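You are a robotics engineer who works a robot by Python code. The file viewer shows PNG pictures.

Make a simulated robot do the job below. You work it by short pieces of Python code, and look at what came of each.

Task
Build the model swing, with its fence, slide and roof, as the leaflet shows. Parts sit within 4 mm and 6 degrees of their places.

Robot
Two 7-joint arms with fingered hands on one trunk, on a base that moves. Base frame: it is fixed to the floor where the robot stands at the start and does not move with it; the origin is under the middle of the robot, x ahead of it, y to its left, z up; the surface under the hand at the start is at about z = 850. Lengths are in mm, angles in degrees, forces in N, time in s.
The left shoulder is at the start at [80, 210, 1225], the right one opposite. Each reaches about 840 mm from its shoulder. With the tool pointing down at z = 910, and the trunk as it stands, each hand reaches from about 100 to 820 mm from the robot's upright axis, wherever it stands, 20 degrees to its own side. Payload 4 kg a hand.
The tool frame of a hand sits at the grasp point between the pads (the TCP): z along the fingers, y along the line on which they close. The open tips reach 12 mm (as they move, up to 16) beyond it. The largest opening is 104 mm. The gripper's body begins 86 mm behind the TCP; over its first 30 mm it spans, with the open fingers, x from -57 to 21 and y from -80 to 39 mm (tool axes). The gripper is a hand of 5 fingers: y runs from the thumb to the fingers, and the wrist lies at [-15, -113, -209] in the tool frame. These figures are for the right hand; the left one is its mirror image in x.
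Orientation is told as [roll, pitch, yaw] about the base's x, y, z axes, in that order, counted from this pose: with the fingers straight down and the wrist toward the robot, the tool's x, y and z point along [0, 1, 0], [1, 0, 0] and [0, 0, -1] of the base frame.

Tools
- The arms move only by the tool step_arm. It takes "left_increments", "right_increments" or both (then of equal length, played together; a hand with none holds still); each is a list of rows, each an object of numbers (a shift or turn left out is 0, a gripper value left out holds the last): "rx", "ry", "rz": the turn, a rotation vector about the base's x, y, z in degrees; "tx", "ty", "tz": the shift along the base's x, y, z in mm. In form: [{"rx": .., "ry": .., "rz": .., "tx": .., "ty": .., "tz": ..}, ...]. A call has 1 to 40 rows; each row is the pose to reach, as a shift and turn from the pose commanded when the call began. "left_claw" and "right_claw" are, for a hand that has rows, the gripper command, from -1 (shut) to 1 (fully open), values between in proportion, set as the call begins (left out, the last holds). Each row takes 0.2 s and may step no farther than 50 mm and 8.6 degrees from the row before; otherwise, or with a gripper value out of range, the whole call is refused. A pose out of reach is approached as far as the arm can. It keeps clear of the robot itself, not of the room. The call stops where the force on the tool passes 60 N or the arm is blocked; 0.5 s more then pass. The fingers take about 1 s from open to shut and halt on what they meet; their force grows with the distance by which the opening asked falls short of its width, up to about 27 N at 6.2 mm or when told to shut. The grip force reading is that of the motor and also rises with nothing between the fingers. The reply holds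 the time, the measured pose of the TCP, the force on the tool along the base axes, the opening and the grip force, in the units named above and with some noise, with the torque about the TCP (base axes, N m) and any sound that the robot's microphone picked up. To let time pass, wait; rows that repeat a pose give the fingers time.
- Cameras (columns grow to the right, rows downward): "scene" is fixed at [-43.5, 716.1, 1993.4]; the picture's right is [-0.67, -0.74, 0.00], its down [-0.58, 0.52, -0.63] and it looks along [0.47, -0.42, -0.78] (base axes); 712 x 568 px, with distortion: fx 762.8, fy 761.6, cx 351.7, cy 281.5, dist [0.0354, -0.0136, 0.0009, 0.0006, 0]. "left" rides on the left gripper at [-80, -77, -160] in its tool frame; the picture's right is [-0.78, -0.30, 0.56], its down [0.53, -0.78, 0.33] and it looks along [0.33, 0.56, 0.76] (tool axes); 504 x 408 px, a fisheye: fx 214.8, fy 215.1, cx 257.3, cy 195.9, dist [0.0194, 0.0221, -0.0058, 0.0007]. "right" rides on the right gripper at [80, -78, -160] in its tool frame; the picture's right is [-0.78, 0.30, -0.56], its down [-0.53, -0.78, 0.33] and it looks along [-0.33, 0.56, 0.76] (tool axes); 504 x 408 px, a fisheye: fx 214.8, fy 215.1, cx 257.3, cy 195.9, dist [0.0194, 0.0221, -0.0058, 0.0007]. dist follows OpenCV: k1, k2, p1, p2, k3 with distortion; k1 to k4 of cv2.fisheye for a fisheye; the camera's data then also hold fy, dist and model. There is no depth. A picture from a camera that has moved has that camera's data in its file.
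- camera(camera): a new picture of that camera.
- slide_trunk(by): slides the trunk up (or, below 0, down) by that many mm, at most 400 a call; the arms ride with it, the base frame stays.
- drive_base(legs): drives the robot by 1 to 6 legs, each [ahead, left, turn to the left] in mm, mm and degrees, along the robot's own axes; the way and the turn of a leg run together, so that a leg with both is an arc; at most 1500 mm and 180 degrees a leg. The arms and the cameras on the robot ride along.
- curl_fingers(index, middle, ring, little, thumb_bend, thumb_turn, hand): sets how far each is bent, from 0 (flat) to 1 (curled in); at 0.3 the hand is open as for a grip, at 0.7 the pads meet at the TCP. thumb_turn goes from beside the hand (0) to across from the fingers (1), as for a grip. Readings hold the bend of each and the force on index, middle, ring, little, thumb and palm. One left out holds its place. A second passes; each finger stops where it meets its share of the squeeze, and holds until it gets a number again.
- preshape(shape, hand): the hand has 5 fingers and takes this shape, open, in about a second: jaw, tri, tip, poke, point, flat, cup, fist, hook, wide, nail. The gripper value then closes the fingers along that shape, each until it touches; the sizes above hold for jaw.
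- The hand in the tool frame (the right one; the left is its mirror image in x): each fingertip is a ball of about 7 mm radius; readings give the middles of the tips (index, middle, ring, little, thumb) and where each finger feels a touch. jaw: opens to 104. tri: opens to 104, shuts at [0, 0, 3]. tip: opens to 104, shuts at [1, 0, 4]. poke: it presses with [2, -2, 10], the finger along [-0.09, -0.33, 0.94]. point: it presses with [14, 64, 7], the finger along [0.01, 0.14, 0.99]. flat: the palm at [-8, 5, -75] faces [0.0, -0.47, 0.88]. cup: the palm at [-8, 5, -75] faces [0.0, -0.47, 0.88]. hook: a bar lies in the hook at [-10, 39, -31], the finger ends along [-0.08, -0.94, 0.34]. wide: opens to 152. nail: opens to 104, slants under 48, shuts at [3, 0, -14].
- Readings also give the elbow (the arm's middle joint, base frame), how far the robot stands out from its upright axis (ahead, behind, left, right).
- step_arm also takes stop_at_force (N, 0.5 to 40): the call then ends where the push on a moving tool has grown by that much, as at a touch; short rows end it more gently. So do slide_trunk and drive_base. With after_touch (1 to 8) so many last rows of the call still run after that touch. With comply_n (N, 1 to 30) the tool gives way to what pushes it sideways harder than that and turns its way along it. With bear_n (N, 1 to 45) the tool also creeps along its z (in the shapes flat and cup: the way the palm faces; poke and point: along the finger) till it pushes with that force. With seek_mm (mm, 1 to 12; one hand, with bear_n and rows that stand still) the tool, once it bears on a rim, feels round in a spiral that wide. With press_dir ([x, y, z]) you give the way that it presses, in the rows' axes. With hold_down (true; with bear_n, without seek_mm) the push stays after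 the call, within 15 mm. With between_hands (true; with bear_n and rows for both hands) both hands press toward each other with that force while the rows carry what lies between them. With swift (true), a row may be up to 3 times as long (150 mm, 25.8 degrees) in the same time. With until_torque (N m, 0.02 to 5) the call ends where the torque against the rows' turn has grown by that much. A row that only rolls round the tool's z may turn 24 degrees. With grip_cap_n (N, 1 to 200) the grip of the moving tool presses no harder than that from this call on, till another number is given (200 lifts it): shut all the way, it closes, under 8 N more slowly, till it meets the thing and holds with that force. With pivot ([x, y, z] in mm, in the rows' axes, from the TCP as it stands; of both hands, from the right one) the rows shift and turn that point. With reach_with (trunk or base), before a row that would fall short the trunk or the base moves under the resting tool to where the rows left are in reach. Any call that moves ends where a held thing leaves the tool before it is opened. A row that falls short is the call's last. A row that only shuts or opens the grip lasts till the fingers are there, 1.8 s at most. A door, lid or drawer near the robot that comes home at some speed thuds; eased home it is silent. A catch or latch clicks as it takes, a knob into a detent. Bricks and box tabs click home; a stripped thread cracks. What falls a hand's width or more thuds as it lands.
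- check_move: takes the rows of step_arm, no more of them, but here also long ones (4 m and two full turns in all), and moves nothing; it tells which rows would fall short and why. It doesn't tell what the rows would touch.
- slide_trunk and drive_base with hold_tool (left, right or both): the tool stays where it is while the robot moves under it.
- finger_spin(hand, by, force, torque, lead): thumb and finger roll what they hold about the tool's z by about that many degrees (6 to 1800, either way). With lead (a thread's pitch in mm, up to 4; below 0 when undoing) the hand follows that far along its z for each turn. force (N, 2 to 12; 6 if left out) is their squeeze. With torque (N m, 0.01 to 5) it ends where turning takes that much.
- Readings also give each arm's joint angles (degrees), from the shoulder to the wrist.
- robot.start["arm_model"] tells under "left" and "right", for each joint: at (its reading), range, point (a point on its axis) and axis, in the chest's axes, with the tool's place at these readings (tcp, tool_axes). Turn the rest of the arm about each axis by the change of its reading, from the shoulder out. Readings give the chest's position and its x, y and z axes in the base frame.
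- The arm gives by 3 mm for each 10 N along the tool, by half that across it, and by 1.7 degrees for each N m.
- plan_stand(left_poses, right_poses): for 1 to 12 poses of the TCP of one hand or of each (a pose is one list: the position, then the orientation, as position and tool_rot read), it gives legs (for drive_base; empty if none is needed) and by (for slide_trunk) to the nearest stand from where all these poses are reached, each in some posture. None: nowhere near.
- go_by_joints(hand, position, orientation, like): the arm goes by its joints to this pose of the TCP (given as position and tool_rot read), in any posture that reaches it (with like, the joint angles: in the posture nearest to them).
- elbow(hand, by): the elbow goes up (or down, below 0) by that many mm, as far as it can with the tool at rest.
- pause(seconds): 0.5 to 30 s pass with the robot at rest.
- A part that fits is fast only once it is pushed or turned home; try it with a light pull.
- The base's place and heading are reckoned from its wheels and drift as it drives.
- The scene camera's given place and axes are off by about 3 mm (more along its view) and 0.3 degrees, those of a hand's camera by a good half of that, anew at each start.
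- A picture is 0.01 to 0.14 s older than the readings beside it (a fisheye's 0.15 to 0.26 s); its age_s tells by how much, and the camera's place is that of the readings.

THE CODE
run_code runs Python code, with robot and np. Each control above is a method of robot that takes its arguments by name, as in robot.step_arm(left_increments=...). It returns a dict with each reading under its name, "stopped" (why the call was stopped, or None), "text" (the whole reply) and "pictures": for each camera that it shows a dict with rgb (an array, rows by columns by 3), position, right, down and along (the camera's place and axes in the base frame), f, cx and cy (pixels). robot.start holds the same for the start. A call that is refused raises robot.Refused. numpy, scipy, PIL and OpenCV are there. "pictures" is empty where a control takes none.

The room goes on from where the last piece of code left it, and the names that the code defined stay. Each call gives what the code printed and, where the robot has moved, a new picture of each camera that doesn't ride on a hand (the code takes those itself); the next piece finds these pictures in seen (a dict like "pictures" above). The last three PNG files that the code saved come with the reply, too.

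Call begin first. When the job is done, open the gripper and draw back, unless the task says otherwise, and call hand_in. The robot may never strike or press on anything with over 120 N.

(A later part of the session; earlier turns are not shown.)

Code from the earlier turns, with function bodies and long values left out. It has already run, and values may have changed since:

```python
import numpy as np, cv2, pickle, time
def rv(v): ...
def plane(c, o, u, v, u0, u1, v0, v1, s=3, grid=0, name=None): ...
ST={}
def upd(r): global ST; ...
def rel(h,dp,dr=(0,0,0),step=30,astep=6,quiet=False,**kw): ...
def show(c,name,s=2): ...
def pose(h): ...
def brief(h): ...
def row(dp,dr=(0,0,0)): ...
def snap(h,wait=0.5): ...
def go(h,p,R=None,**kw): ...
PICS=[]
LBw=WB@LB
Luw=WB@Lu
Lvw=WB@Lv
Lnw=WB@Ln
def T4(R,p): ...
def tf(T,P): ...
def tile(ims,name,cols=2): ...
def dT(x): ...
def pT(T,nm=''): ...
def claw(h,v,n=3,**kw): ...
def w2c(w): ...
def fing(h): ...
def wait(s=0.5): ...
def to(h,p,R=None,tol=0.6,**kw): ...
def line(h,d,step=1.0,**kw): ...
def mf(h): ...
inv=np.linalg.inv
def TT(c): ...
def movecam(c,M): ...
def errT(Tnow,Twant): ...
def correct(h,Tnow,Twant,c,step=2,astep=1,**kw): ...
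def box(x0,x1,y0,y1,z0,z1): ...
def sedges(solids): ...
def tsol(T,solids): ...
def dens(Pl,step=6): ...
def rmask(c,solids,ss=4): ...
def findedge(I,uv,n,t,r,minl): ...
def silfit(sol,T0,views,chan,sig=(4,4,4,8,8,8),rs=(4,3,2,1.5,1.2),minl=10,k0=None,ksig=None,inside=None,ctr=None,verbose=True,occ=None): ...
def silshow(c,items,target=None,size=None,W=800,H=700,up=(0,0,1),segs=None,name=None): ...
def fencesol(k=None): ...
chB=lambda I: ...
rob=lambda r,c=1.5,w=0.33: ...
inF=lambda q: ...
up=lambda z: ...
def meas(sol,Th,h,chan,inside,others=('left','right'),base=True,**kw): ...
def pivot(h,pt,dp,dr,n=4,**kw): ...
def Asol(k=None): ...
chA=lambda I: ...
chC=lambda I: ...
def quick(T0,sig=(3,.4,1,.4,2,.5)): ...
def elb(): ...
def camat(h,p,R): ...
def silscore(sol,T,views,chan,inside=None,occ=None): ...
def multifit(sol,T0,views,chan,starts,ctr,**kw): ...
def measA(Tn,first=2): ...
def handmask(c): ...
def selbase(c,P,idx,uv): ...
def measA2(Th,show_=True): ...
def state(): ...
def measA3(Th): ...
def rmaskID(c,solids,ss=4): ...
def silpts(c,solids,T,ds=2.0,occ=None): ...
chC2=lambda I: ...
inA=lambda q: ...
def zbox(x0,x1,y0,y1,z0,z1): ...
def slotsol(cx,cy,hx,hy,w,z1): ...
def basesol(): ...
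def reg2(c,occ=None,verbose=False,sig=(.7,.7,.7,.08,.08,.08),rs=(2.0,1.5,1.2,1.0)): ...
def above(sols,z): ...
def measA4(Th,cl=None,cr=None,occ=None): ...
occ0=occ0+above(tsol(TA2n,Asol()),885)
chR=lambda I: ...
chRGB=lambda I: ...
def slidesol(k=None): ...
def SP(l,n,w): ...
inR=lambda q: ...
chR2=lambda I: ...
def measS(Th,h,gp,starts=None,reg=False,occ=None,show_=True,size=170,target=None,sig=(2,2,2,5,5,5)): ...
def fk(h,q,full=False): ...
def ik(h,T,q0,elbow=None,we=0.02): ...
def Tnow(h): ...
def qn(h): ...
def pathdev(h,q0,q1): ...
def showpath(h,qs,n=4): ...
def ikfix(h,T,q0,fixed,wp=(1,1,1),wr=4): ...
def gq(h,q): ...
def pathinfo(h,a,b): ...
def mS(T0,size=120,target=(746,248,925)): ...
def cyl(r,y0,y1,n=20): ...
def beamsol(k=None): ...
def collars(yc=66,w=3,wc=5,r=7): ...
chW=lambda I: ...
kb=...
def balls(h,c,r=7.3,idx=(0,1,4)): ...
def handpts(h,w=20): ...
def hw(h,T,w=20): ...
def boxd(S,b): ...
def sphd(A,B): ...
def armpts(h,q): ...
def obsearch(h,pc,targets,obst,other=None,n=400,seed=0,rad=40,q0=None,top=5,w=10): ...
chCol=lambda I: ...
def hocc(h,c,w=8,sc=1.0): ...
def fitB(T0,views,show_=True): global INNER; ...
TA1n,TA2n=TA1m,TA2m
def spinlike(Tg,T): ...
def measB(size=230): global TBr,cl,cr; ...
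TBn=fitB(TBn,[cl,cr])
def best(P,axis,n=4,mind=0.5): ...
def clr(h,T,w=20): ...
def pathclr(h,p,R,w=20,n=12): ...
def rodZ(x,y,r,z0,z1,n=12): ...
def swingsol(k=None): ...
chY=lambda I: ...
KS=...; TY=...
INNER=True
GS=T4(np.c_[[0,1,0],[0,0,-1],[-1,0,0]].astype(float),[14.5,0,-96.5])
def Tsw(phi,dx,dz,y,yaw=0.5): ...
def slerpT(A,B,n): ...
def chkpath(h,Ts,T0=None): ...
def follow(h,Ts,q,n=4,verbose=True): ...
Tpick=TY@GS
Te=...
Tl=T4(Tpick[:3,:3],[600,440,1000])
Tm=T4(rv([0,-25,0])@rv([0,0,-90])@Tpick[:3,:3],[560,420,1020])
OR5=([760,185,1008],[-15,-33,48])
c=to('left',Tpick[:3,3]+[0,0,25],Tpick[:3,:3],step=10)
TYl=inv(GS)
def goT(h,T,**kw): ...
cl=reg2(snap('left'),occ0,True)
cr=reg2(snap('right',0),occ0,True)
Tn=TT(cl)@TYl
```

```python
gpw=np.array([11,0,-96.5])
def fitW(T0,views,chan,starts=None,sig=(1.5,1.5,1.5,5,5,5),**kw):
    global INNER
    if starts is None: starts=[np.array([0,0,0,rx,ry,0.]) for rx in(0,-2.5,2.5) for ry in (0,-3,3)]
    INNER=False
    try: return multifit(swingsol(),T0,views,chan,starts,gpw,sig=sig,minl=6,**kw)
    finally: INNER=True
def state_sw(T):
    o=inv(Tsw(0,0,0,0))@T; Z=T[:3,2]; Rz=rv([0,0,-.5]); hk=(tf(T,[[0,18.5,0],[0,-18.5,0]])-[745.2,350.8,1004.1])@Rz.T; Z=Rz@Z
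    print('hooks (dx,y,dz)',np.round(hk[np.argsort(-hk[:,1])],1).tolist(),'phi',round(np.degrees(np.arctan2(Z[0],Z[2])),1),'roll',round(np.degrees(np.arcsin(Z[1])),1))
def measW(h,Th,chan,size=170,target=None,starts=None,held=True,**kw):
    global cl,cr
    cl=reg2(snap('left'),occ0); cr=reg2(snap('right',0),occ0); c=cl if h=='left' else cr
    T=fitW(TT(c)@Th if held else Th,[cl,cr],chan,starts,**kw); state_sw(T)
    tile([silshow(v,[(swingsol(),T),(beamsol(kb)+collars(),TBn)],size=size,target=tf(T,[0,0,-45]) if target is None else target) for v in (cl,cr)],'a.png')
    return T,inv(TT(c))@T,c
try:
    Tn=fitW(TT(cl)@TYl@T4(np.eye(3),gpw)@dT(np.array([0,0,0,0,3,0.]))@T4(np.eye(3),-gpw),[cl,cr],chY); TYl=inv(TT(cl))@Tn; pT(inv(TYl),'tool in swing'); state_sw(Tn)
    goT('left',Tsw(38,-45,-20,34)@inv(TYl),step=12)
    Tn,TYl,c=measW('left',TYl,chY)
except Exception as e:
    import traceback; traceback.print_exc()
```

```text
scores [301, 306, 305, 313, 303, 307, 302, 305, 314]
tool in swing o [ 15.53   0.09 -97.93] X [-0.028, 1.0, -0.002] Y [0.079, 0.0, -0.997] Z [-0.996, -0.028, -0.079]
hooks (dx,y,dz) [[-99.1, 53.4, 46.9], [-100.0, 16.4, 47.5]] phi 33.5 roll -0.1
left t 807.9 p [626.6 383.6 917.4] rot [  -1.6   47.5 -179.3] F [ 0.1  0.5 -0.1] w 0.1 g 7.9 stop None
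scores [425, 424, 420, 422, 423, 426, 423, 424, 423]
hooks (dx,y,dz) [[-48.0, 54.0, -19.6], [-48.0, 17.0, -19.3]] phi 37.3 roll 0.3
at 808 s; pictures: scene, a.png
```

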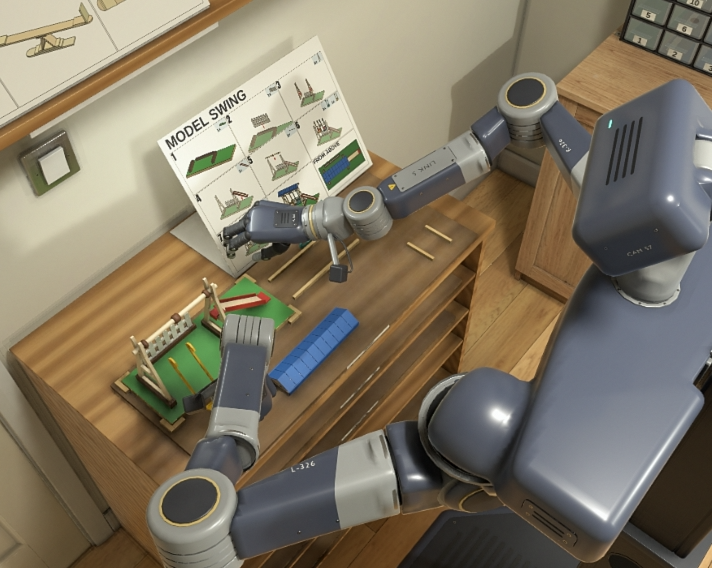

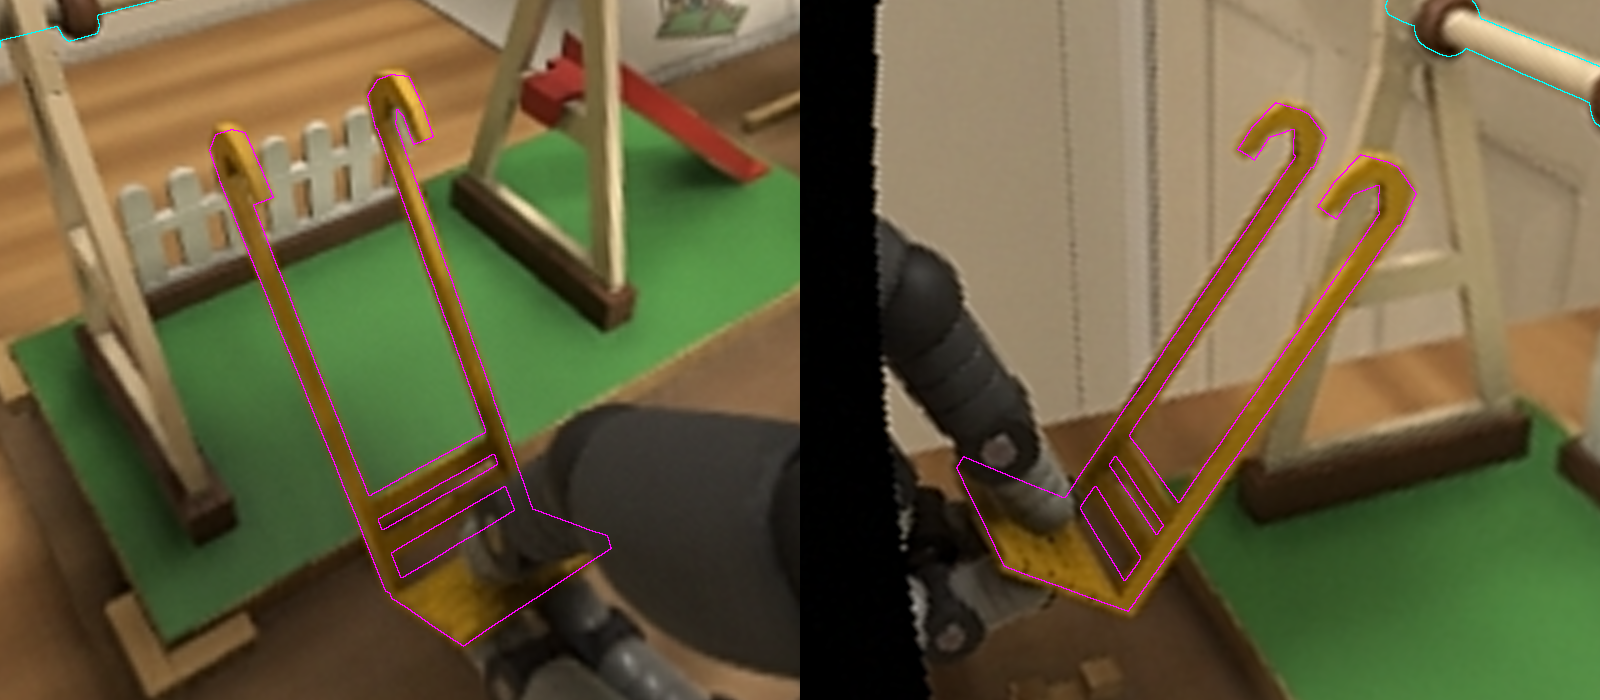

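```python
INNER=False
T_,k_=silfit(swingsol,Tn,[cl,cr],chY,k0=KS,ksig=[1,.4,1,.01,.5,.5,.01,2,.01,2,3,2,.5],rs=(2,1.5,1.2,1),minl=6,sig=(1,1,1,1,1,1))
INNER=True
print(KS);print(k_); state_sw(T_)
def Tb(phi,bX,bZ,y=34):
    s,c=np.sin(np.radians(phi)),np.cos(np.radians(phi)); return Tsw(phi,bX*c-bZ*s,-bX*s-bZ*c,y)
correct('left',Tn,Tsw(38,-15,-20,34),c,step=6,stop_at_force=2)
Tn,TYl,c=measW('left',TYl,chY)
```

```text
sil [-0.01  0.01  0.4  -0.06  0.2   0.01 18.57  2.74 96.21  3.   31.74 18.86  7.    5.52  9.   13.88 -6.46  6.98  1.65 -0.02] n [388, 484] med [0.24, 0.17] sd [0.08 0.07 0.19 0.12 0.17 0.21]
[18.53  2.2  94.94  3.   32.03 19.5   7.    5.84  9.   13.39 -5.8   7.07  1.7 ]
[18.57  2.74 96.21  3.   31.74 18.86  7.    5.52  9.   13.88 -6.46  6.98  1.65]
hooks (dx,y,dz) [[-47.9, 54.0, -19.2], [-47.9, 17.0, -18.9]] phi 37.2 roll 0.2
correct [32.27 -0.8   0.25] [0.39 0.66 0.02]
scores [470, 471, 473, 474, 462, 470, 472, 469, 471]
hooks (dx,y,dz) [[-14.8, 51.7, -20.8], [-14.8, 14.7, -21.0]] phi 38.3 roll -0.2
at 811 s; pictures: scene, a.png
```

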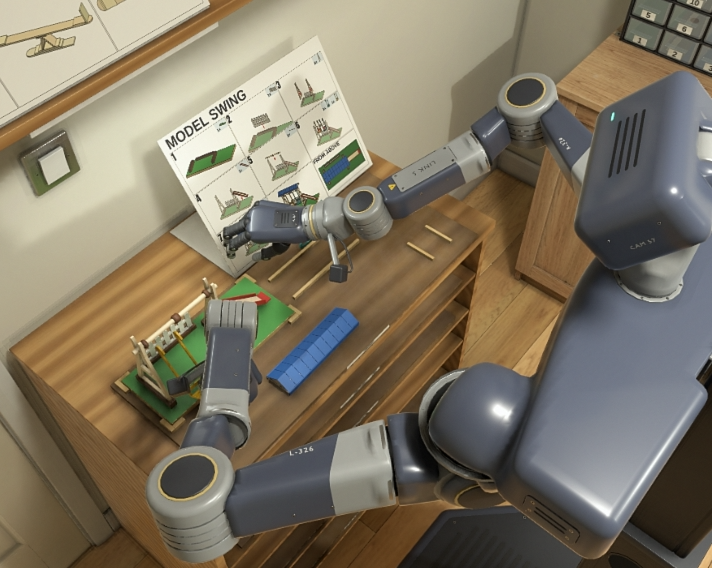

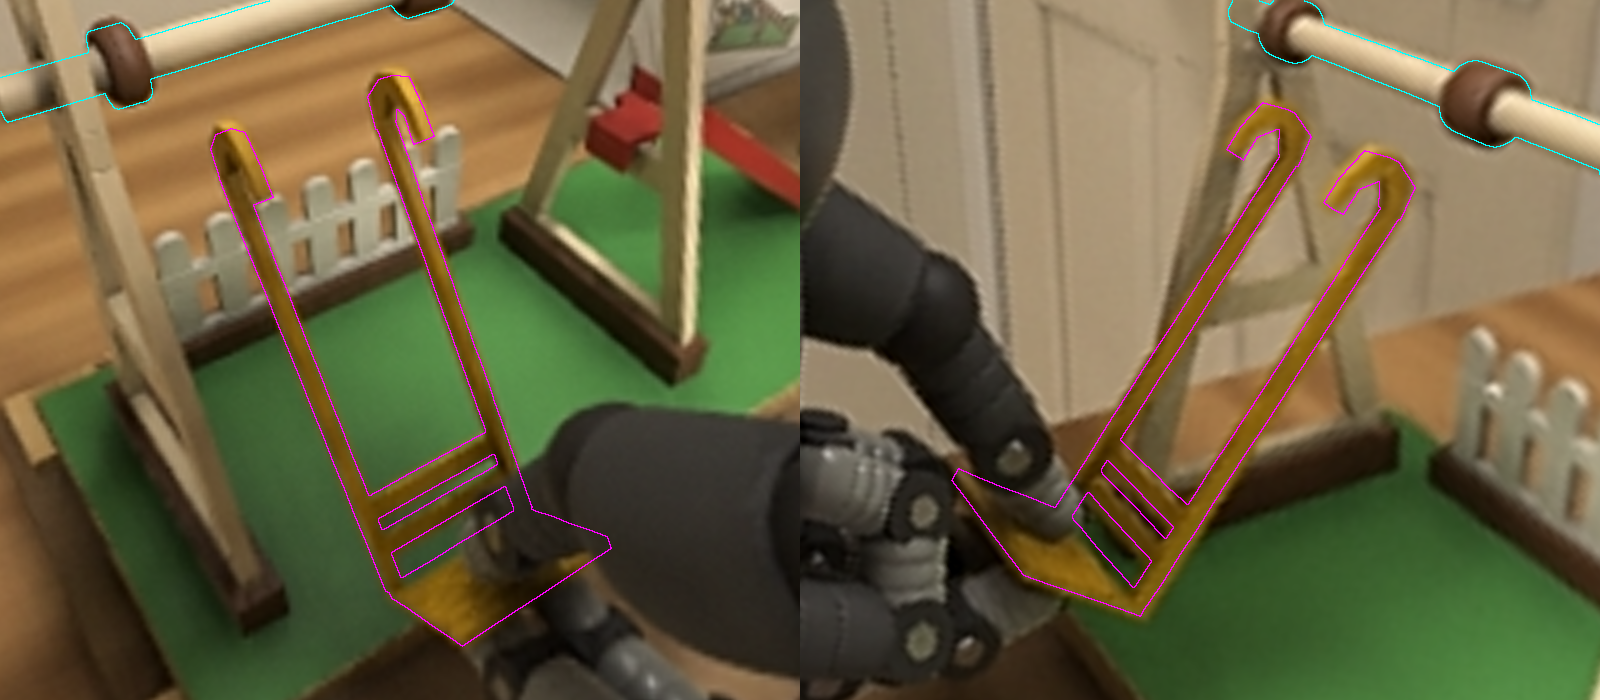

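```python
KS=np.array([18.55,2.4,95.6,3,31.8,19.2,7,5.6,9,13.8,-6.3,7,1.7])
def pathsw(h,T0,Ts,c,step=4,astep=2,**kw):
    """move so that the held part follows Ts, from T0"""
    H0=TT(c); rows=[]; prev=T0
    for T in Ts:
        Ha=prev@inv(T0)@H0; Hb=T@inv(T0)@H0; dp,dr=errT(Ha,Hb); n=max(1,int(np.ceil(max(np.linalg.norm(dp)/step,np.linalg.norm(errT(prev,T)[0])/step,np.linalg.norm(dr)/astep))))
        for S in slerpT(prev,T,n): dp,dr=errT(H0,S@inv(T0)@H0); rows.append(row(dp,dr))
        prev=T
    assert len(rows)<=40,len(rows)
    t=robot.check_move(**{h+'_increments':rows})['text']
    if not t.startswith('every'): print(t); raise RuntimeError
    r=upd(robot.step_arm(**{h+'_increments':rows},**kw)); brief(h); return r
def beamin(T):
    for y in(18.5,-18.5):
        p=tf(T,[0,y,0]); a=TBn[:3,1]; b=TBn[:3,3]+a*((p-TBn[:3,3])@a); print('beam in hook (X,Z)',np.round(tf(inv(T),b)[[0,2]],1),end='; ')
    print()
pathsw('left',Tn,[Tsw(38,0,-20,34),Tsw(38,17,-20,34),Tsw(32,24,-8,34),Tb(22,18,-17)],c,stop_at_force=2.5)
Tn,TYl,c=measW('left',TYl,chY); beamin(Tn)
```

```text
left t 814.7 p [719.4 384.9 930. ] rot [  -1.9   63.1 -179.6] F [ 0.  -0.4  0.5] w 0.0 g 7.9 stop None
scores [569, 598, 590, 582, 584, 581, 578, 594, 586]
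hooks (dx,y,dz) [[24.4, 52.5, 8.4], [24.7, 15.5, 8.7]] phi 22.8 roll 0.7
beam in hook (X,Z) [ 19.4 -17.6]; beam in hook (X,Z) [ 19.3 -17.2];
at 815 s; pictures: scene, a.png
```

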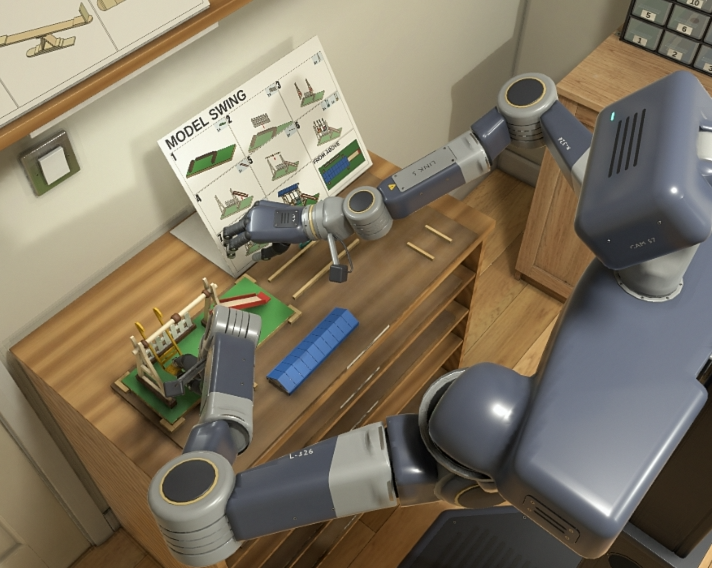

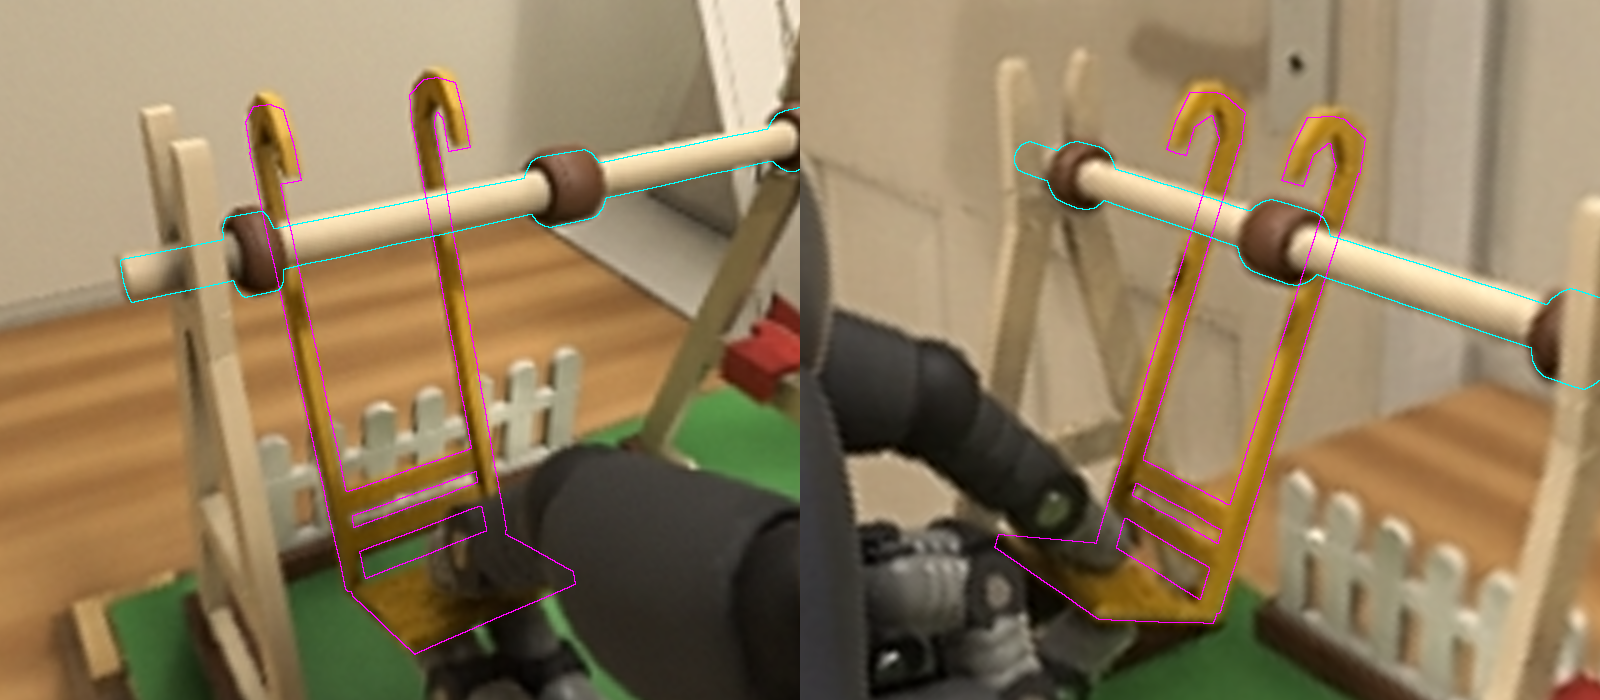

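```python
pathsw('left',Tn,[Tb(18,10,-16),Tb(15,1.0,-14)],c,step=2,stop_at_force=2)
st=[np.array([0,0,dz,rx,ry,0.]) for dz in(0,2) for rx in(0,) for ry in (0,-2.5,2.5)]
Tn,TYl,c=measW('left',TYl,chY,starts=st,size=110,target=[745,385,995],occ=tsol(TBn,beamsol(kb)+collars())); beamin(Tn); print(mf('left'))
```

```text
left t 817.8 p [711.7 385.1 927.1] rot [ -3.9  70.8 178.1] F [-0.   0.6 -0.7] w 0.0 g 7.9 stop None
scores [551, 563, 552, 567, 554, 566]
hooks (dx,y,dz) [[5.0, 52.7, 12.7], [4.8, 15.7, 12.8]] phi 15.1 roll 0.1
beam in hook (X,Z) [  1.3 -13.6]; beam in hook (X,Z) [  1.5 -13.6]; 
[-0.23  0.1  -0.24]
at 818 s; pictures: scene, a.png
```

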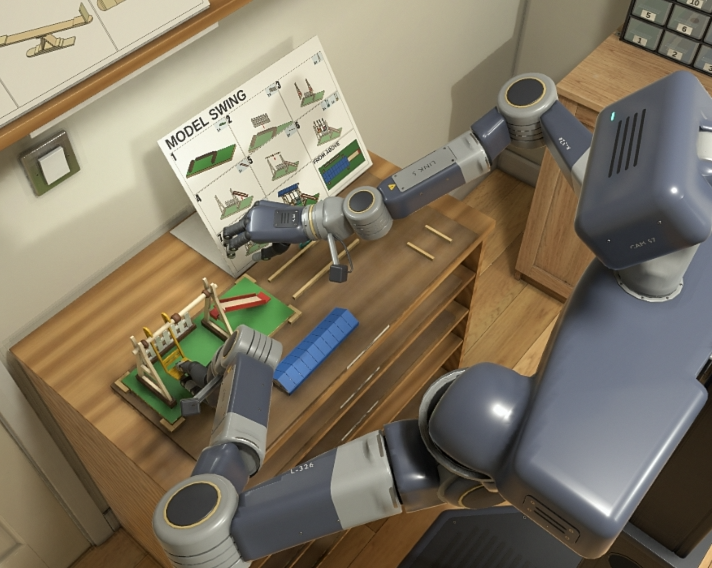

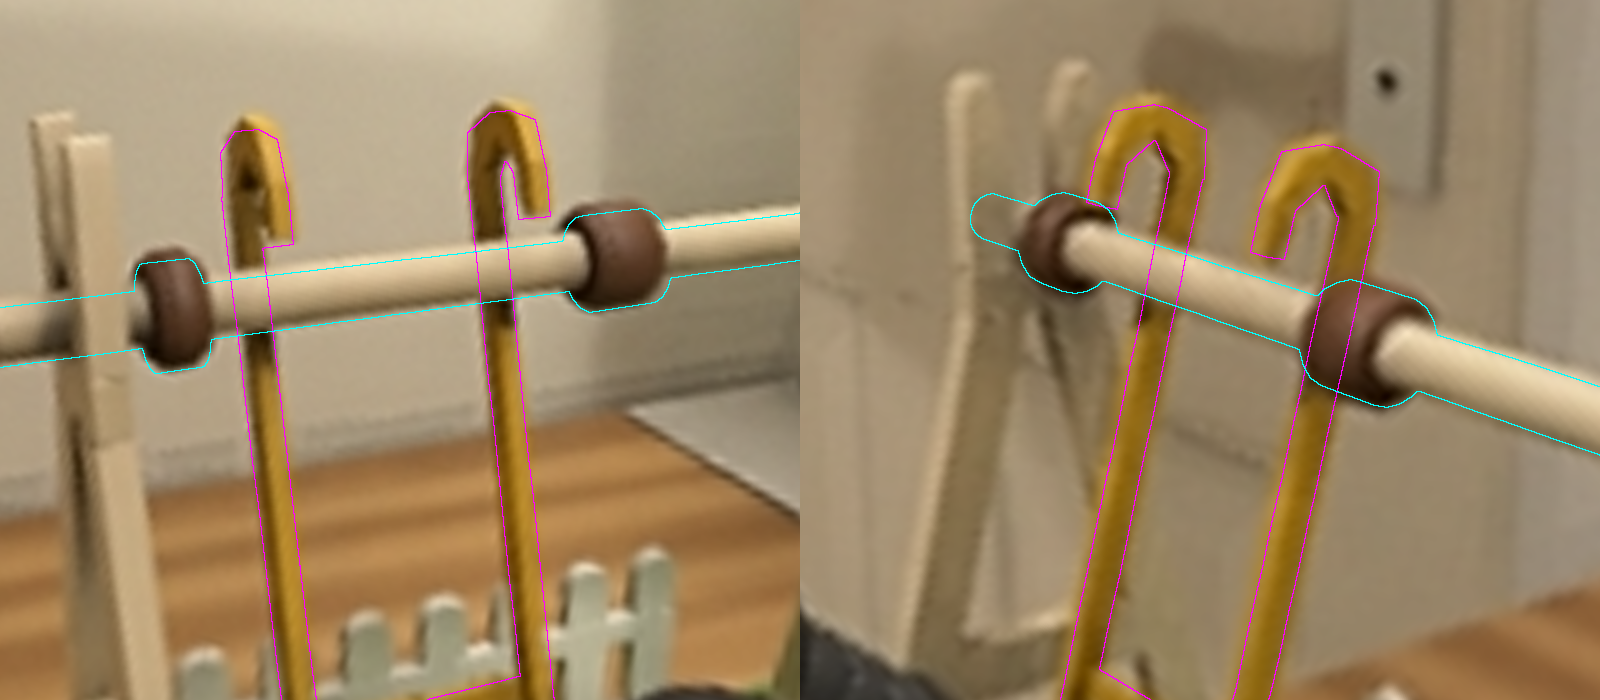

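```python
KS[8]=10.3
pathsw('left',Tn,[Tb(15,-0.3,-13),Tb(15,-0.3,-3)],c,step=0.8,stop_at_force=1.5)
Tn,TYl,c=measW('left',TYl,chY,starts=st,size=110,target=[745,385,995],occ=tsol(TBn,beamsol(kb)+collars())); beamin(Tn); print(mf('left'))
```

```text
left t 821.8 p [706.9 384.7 917.5] rot [ -3.9  71.  178.2] F [0.1 0.2 0.3] w 0.3 g 7.9 stop None
scores [544, 547, 542, 542, 546, 542]
hooks (dx,y,dz) [[-0.1, 51.6, 2.7], [-0.5, 14.6, 2.4]] phi 14.7 roll -0.7
beam in hook (X,Z) [-1.  -2.2]; beam in hook (X,Z) [-0.8 -2.6]; 
[-0.07  0.29 -0.46]
at 822 s; pictures: scene, a.png
```

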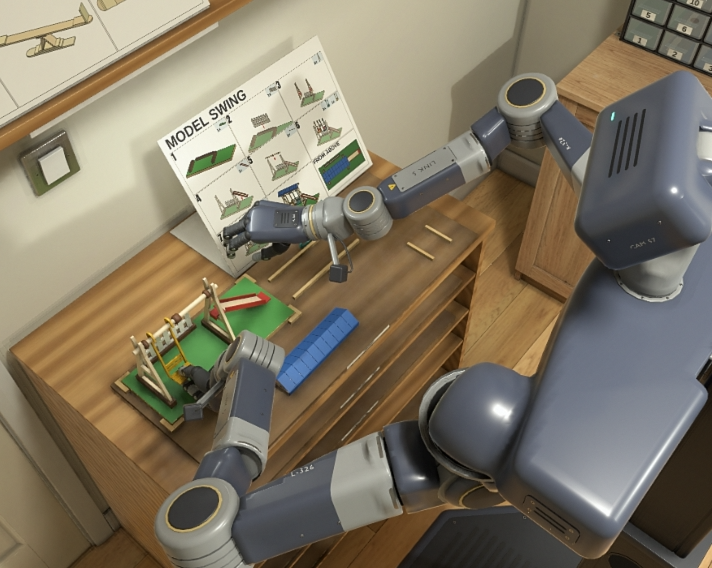

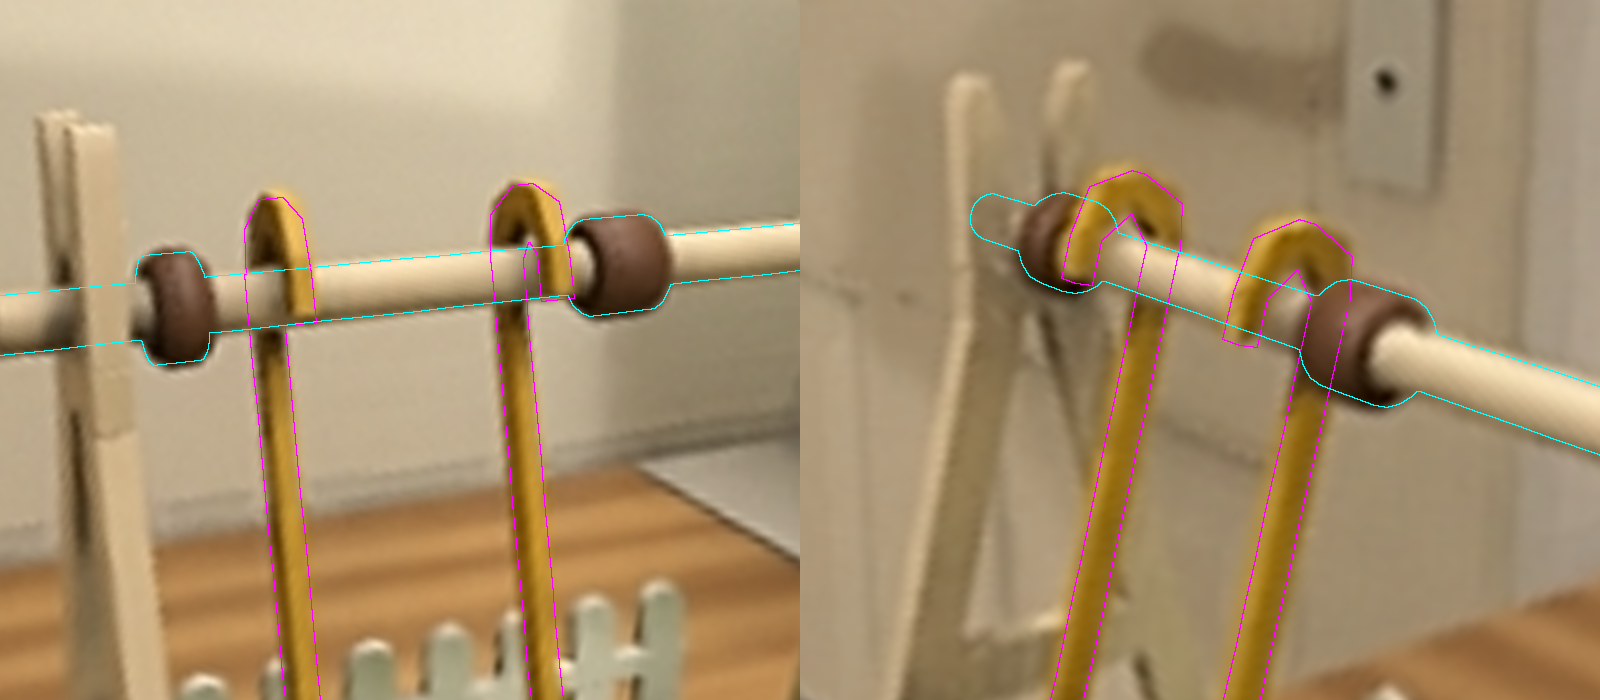

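```python
pathsw('left',Tn,[Tb(14,-0.3,-0.3,33.6)],c,step=0.5,astep=.5,stop_at_force=1.5); print(mf('left'))
Tn,TYl,c=measW('left',TYl,chY,starts=st,size=170,occ=tsol(TBn,beamsol(kb)+collars())); beamin(Tn); fing('left')
```

```text
left t 824.2 p [709.1 385.5 914.6] rot [  -2.5   71.5 -179.6] F [ 0.4  0.6 -0.2] w 0.3 g 7.8 stop None
[-0.07  0.29 -0.46]
scores [506, 499, 507, 507, 510, 508]
hooks (dx,y,dz) [[0.7, 54.3, 0.6], [1.4, 17.3, 1.1]] phi 13.6 roll 0.9
beam in hook (X,Z) [ 1.1 -1.4]; beam in hook (X,Z) [ 0.5 -0.8]; 
w 0.3 g 8.1 tips [[-8.5, 5.3, 3.8], [9.0, 5.9, 3.9], [24.7, -4.2, -65.7], [37.4, -5.0, -70.1], [0.7, -7.7, 3.2]] ff [3.6, 3.3, 0.0, 0.0, 6.7, 0.0]
at 825 s; pictures: scene, a.png
```

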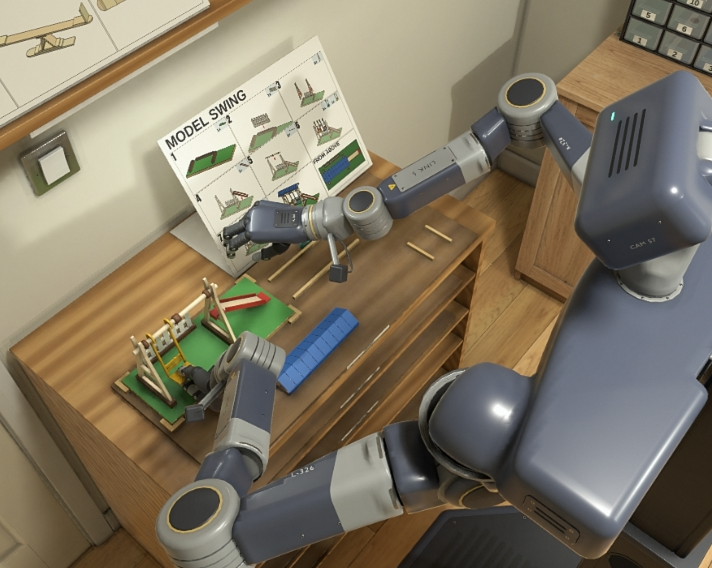

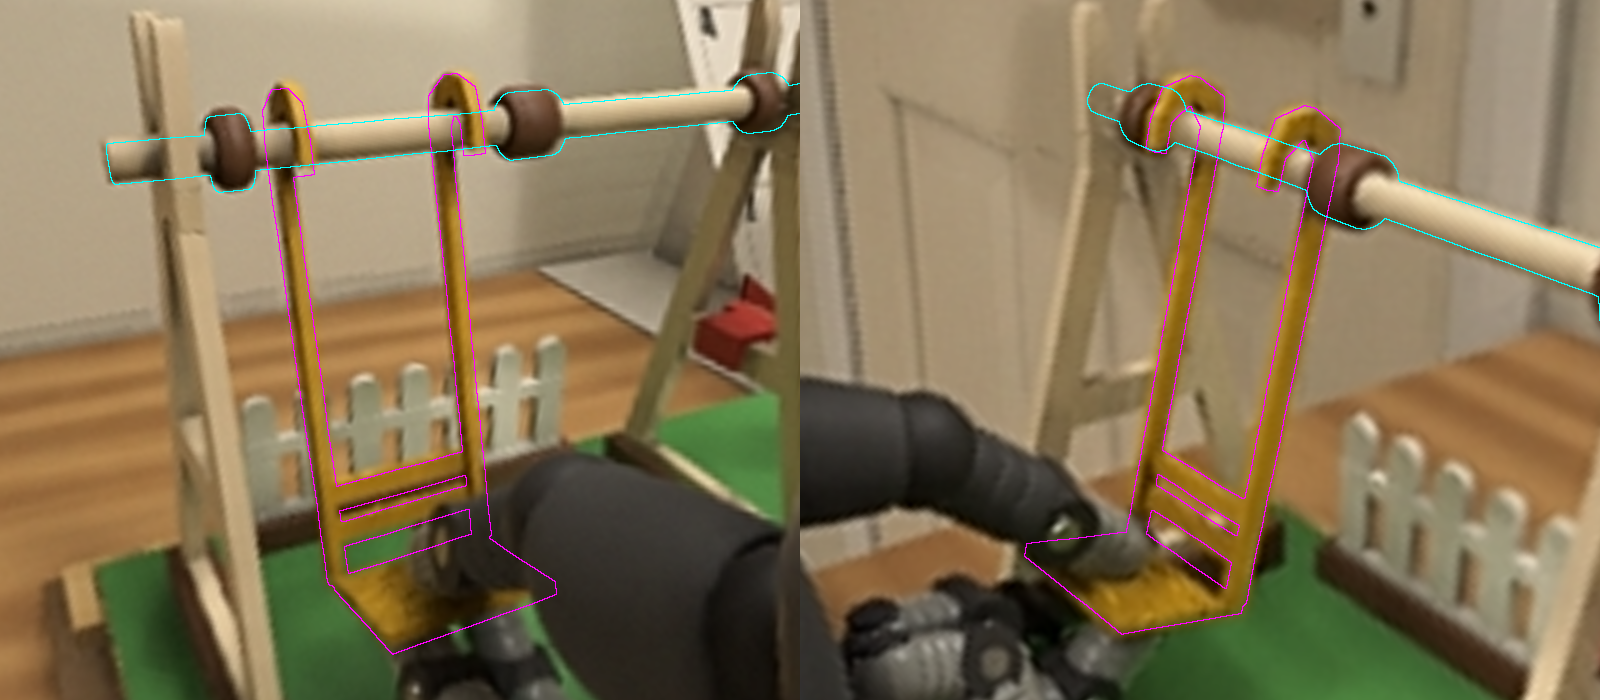

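```python
rel('left',[-0.5,-2.0,-0.6],step=0.5)
Tn,TYl,c=measW('left',TYl,chY,starts=st,size=170,occ=tsol(TBn,beamsol(kb)+collars())); beamin(Tn)
yc=(tf(Tn,[0,0,0])[1]-350.8); print(yc)
if abs(yc-33.7)<1.3:
    claw('left',w2c(12),4); fing('left'); wait(2)
    p,R=pose('left'); rel('left',[-35,0,8],step=5); wait(2)
    st2=[np.array([0,0,0,0,0,0.])]
    Tn,_,c=measW('left',Tb(0,-0.3,-0.3,33.7),chY,held=False,starts=[np.array([dx,0,0,0,ry,0.]) for dx,ry in [(0,0),(3,-1.8),(-3,1.8),(6,-3.6),(-6,3.6)]],size=170,occ=tsol(TBn,beamsol(kb)+collars())); beamin(Tn)
```

```text
left t 826.2 p [708.  382.2 914.3] rot [  -2.6   71.6 -179.7] F [ 0.3 -0.3  0.9] w 0.3 g 7.7 stop None
scores [507, 502, 503, 504, 501, 491]
hooks (dx,y,dz) [[1.1, 51.1, 0.6], [1.8, 14.1, 0.7]] phi 13.8 roll 0.5
beam in hook (X,Z) [ 1.6 -1.1]; beam in hook (X,Z) [ 0.9 -0.8]; 
32.63754913817371
w 10.6 g 0.0 tips [[-9.1, 12.8, 4.1], [9.2, 12.5, 3.8], [24.9, -6.2, -55.2], [37.6, -7.3, -61.4], [0.3, -13.6, 3.5]] ff [0.1, 0.1, 0.0, 0.0, 0.1, 0.0]
left t 832.8 p [673.  381.2 922.6] rot [  -2.6   71.6 -179.7] F [-0.4 -0.2 -0.5] w 10.6 g 0.1 stop None
scores [564, 566, 560, 564, 564]
hooks (dx,y,dz) [[0.2, 49.4, -0.8], [-0.0, 12.4, -0.8]] phi -1.0 roll 0.1
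beam in hook (X,Z) [-0.   0.7]; beam in hook (X,Z) [0.2 0.8];
at 835 s; pictures: scene, a.png
```

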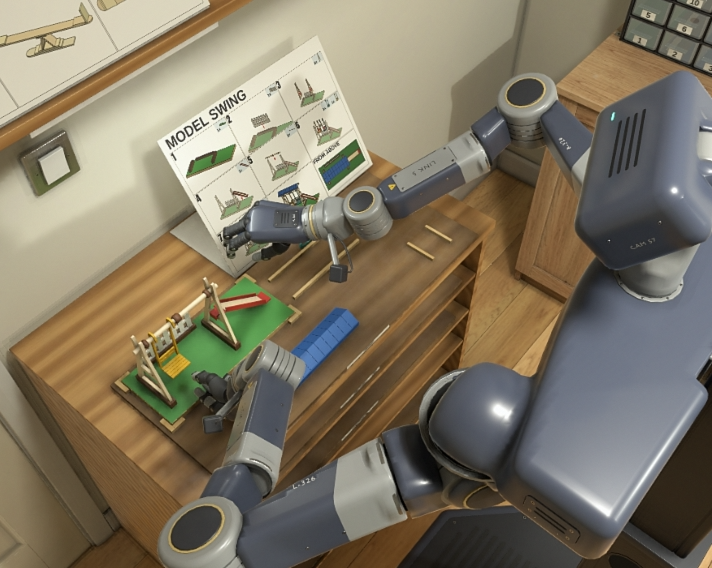

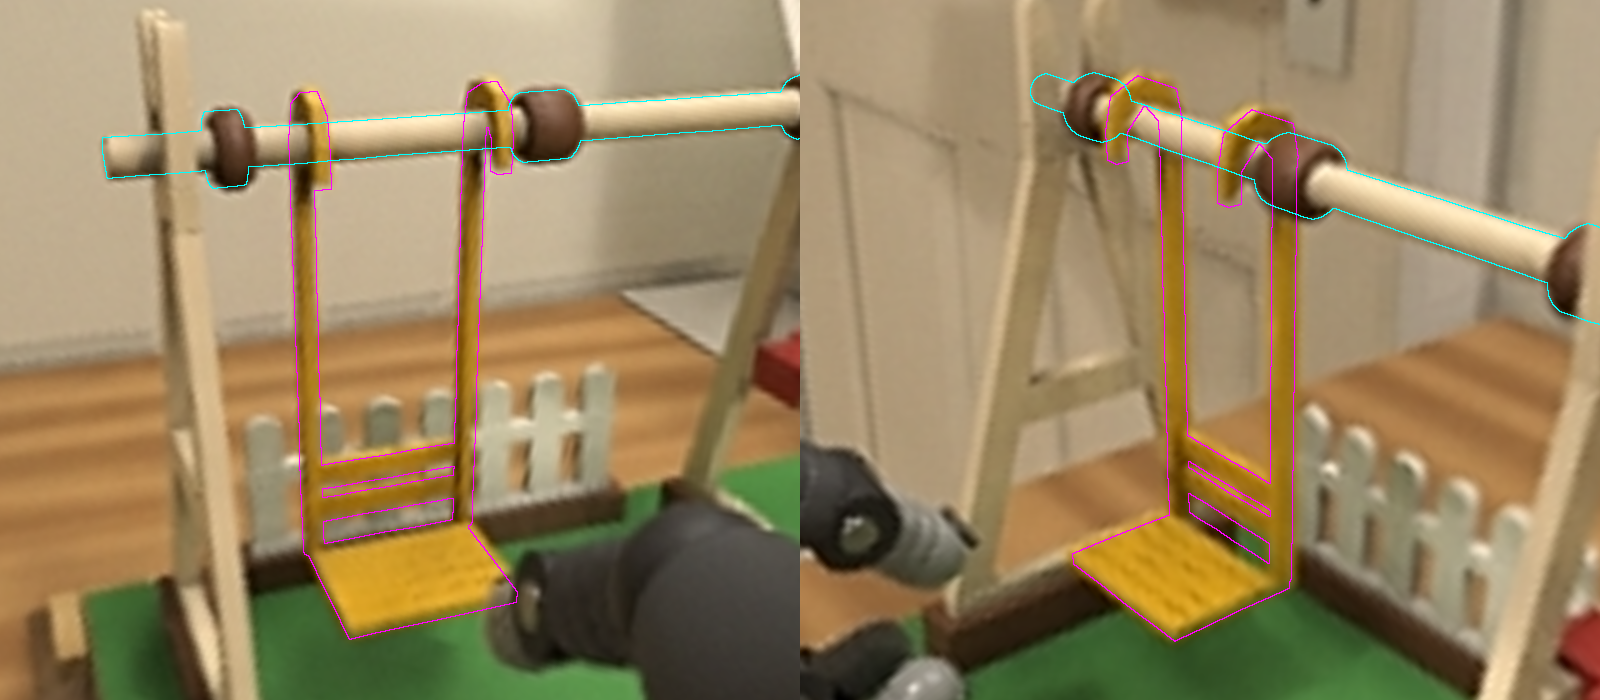

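```python
TYn=Tn.copy()
for c_ in PICS[:40]:
    print(c_['id'],c_['name'],c_['t'],np.round(c_['position']),np.round(c_['along'],2))
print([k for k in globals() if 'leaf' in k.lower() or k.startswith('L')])
```

```text
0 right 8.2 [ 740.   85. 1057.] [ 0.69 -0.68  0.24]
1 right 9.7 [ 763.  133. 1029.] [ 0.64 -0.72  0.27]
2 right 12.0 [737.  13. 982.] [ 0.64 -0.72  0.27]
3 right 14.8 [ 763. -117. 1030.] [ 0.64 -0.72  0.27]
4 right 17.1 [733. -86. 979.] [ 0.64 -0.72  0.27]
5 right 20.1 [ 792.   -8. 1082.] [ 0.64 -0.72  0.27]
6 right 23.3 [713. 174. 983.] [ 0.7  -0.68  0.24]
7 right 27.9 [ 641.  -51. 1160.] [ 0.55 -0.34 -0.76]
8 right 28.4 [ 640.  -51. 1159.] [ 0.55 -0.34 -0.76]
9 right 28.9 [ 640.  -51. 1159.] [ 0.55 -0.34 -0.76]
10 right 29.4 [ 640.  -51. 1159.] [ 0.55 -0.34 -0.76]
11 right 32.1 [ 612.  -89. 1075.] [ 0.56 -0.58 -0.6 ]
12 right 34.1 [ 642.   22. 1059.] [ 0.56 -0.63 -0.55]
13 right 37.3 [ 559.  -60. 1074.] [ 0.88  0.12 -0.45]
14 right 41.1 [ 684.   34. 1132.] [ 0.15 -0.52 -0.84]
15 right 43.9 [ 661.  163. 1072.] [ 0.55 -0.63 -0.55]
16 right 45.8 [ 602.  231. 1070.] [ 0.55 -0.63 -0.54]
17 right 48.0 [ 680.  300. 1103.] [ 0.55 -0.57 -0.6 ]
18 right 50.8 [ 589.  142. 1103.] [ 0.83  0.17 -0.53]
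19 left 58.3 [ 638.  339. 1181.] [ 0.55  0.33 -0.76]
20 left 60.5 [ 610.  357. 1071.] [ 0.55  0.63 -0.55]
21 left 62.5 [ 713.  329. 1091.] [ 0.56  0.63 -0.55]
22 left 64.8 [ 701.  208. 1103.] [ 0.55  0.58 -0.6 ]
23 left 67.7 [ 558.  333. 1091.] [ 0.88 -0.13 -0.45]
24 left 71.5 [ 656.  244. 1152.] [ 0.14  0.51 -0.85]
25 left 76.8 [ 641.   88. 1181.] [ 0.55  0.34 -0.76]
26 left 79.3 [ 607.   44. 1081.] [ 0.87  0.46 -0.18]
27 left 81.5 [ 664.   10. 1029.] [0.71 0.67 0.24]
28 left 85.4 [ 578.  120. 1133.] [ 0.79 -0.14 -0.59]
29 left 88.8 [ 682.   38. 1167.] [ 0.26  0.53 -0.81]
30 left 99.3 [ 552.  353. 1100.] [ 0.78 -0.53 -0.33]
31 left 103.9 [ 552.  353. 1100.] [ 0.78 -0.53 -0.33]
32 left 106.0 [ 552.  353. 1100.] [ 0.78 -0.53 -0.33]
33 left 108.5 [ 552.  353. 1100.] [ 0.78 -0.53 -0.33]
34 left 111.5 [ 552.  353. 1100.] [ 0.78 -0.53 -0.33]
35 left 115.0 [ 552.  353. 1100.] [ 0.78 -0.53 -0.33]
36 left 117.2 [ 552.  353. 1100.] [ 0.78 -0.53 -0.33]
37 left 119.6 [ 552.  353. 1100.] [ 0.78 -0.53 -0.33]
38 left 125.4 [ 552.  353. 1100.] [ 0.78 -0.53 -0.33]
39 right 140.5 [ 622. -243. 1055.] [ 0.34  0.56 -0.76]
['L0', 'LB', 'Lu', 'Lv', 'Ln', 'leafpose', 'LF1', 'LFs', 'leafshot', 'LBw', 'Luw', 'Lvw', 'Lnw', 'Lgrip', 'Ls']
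at 835 s; pictures: none, as the robot has not moved
```

```python
print(LBw,Luw,Lvw,Lnw)
tile([plane(PICS[i],LBw,Luw,Lvw,-200,200,-10,260,s=2,grid=50) for i in (2,4,3,27)],'a.png')
```

```text
[824.14 151.78 860.  ] [-0.01 -1.    0.  ] [ 0.49 -0.    0.87] [-0.87  0.01  0.49]
at 835 s; pictures: a.png
```

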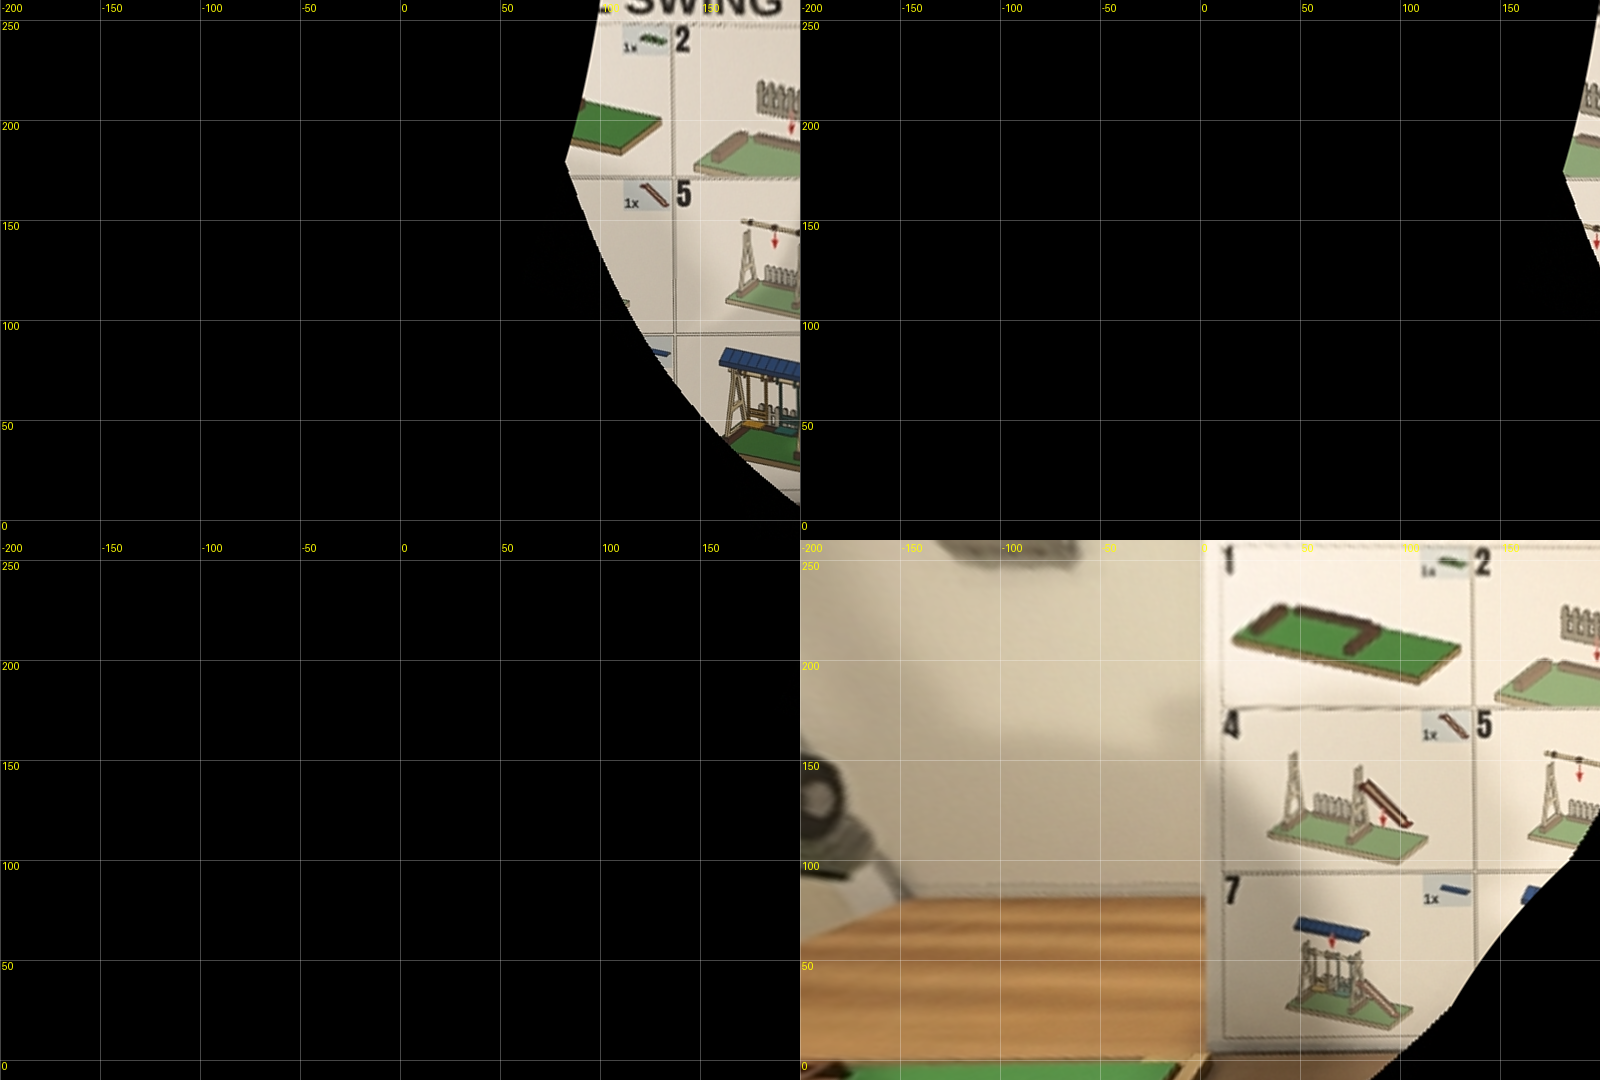

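```python
imF=plane(PICS[2],LBw,Luw,Lvw,140,260,10,95,s=12,grid=0,name='a.png')
tile([plane(PICS[i],LBw,Luw,Lvw,270,390,90,175,s=8,grid=0) for i in (3,4)],'b.png')
```

```text
at 835 s; pictures: a.png, b.png
```

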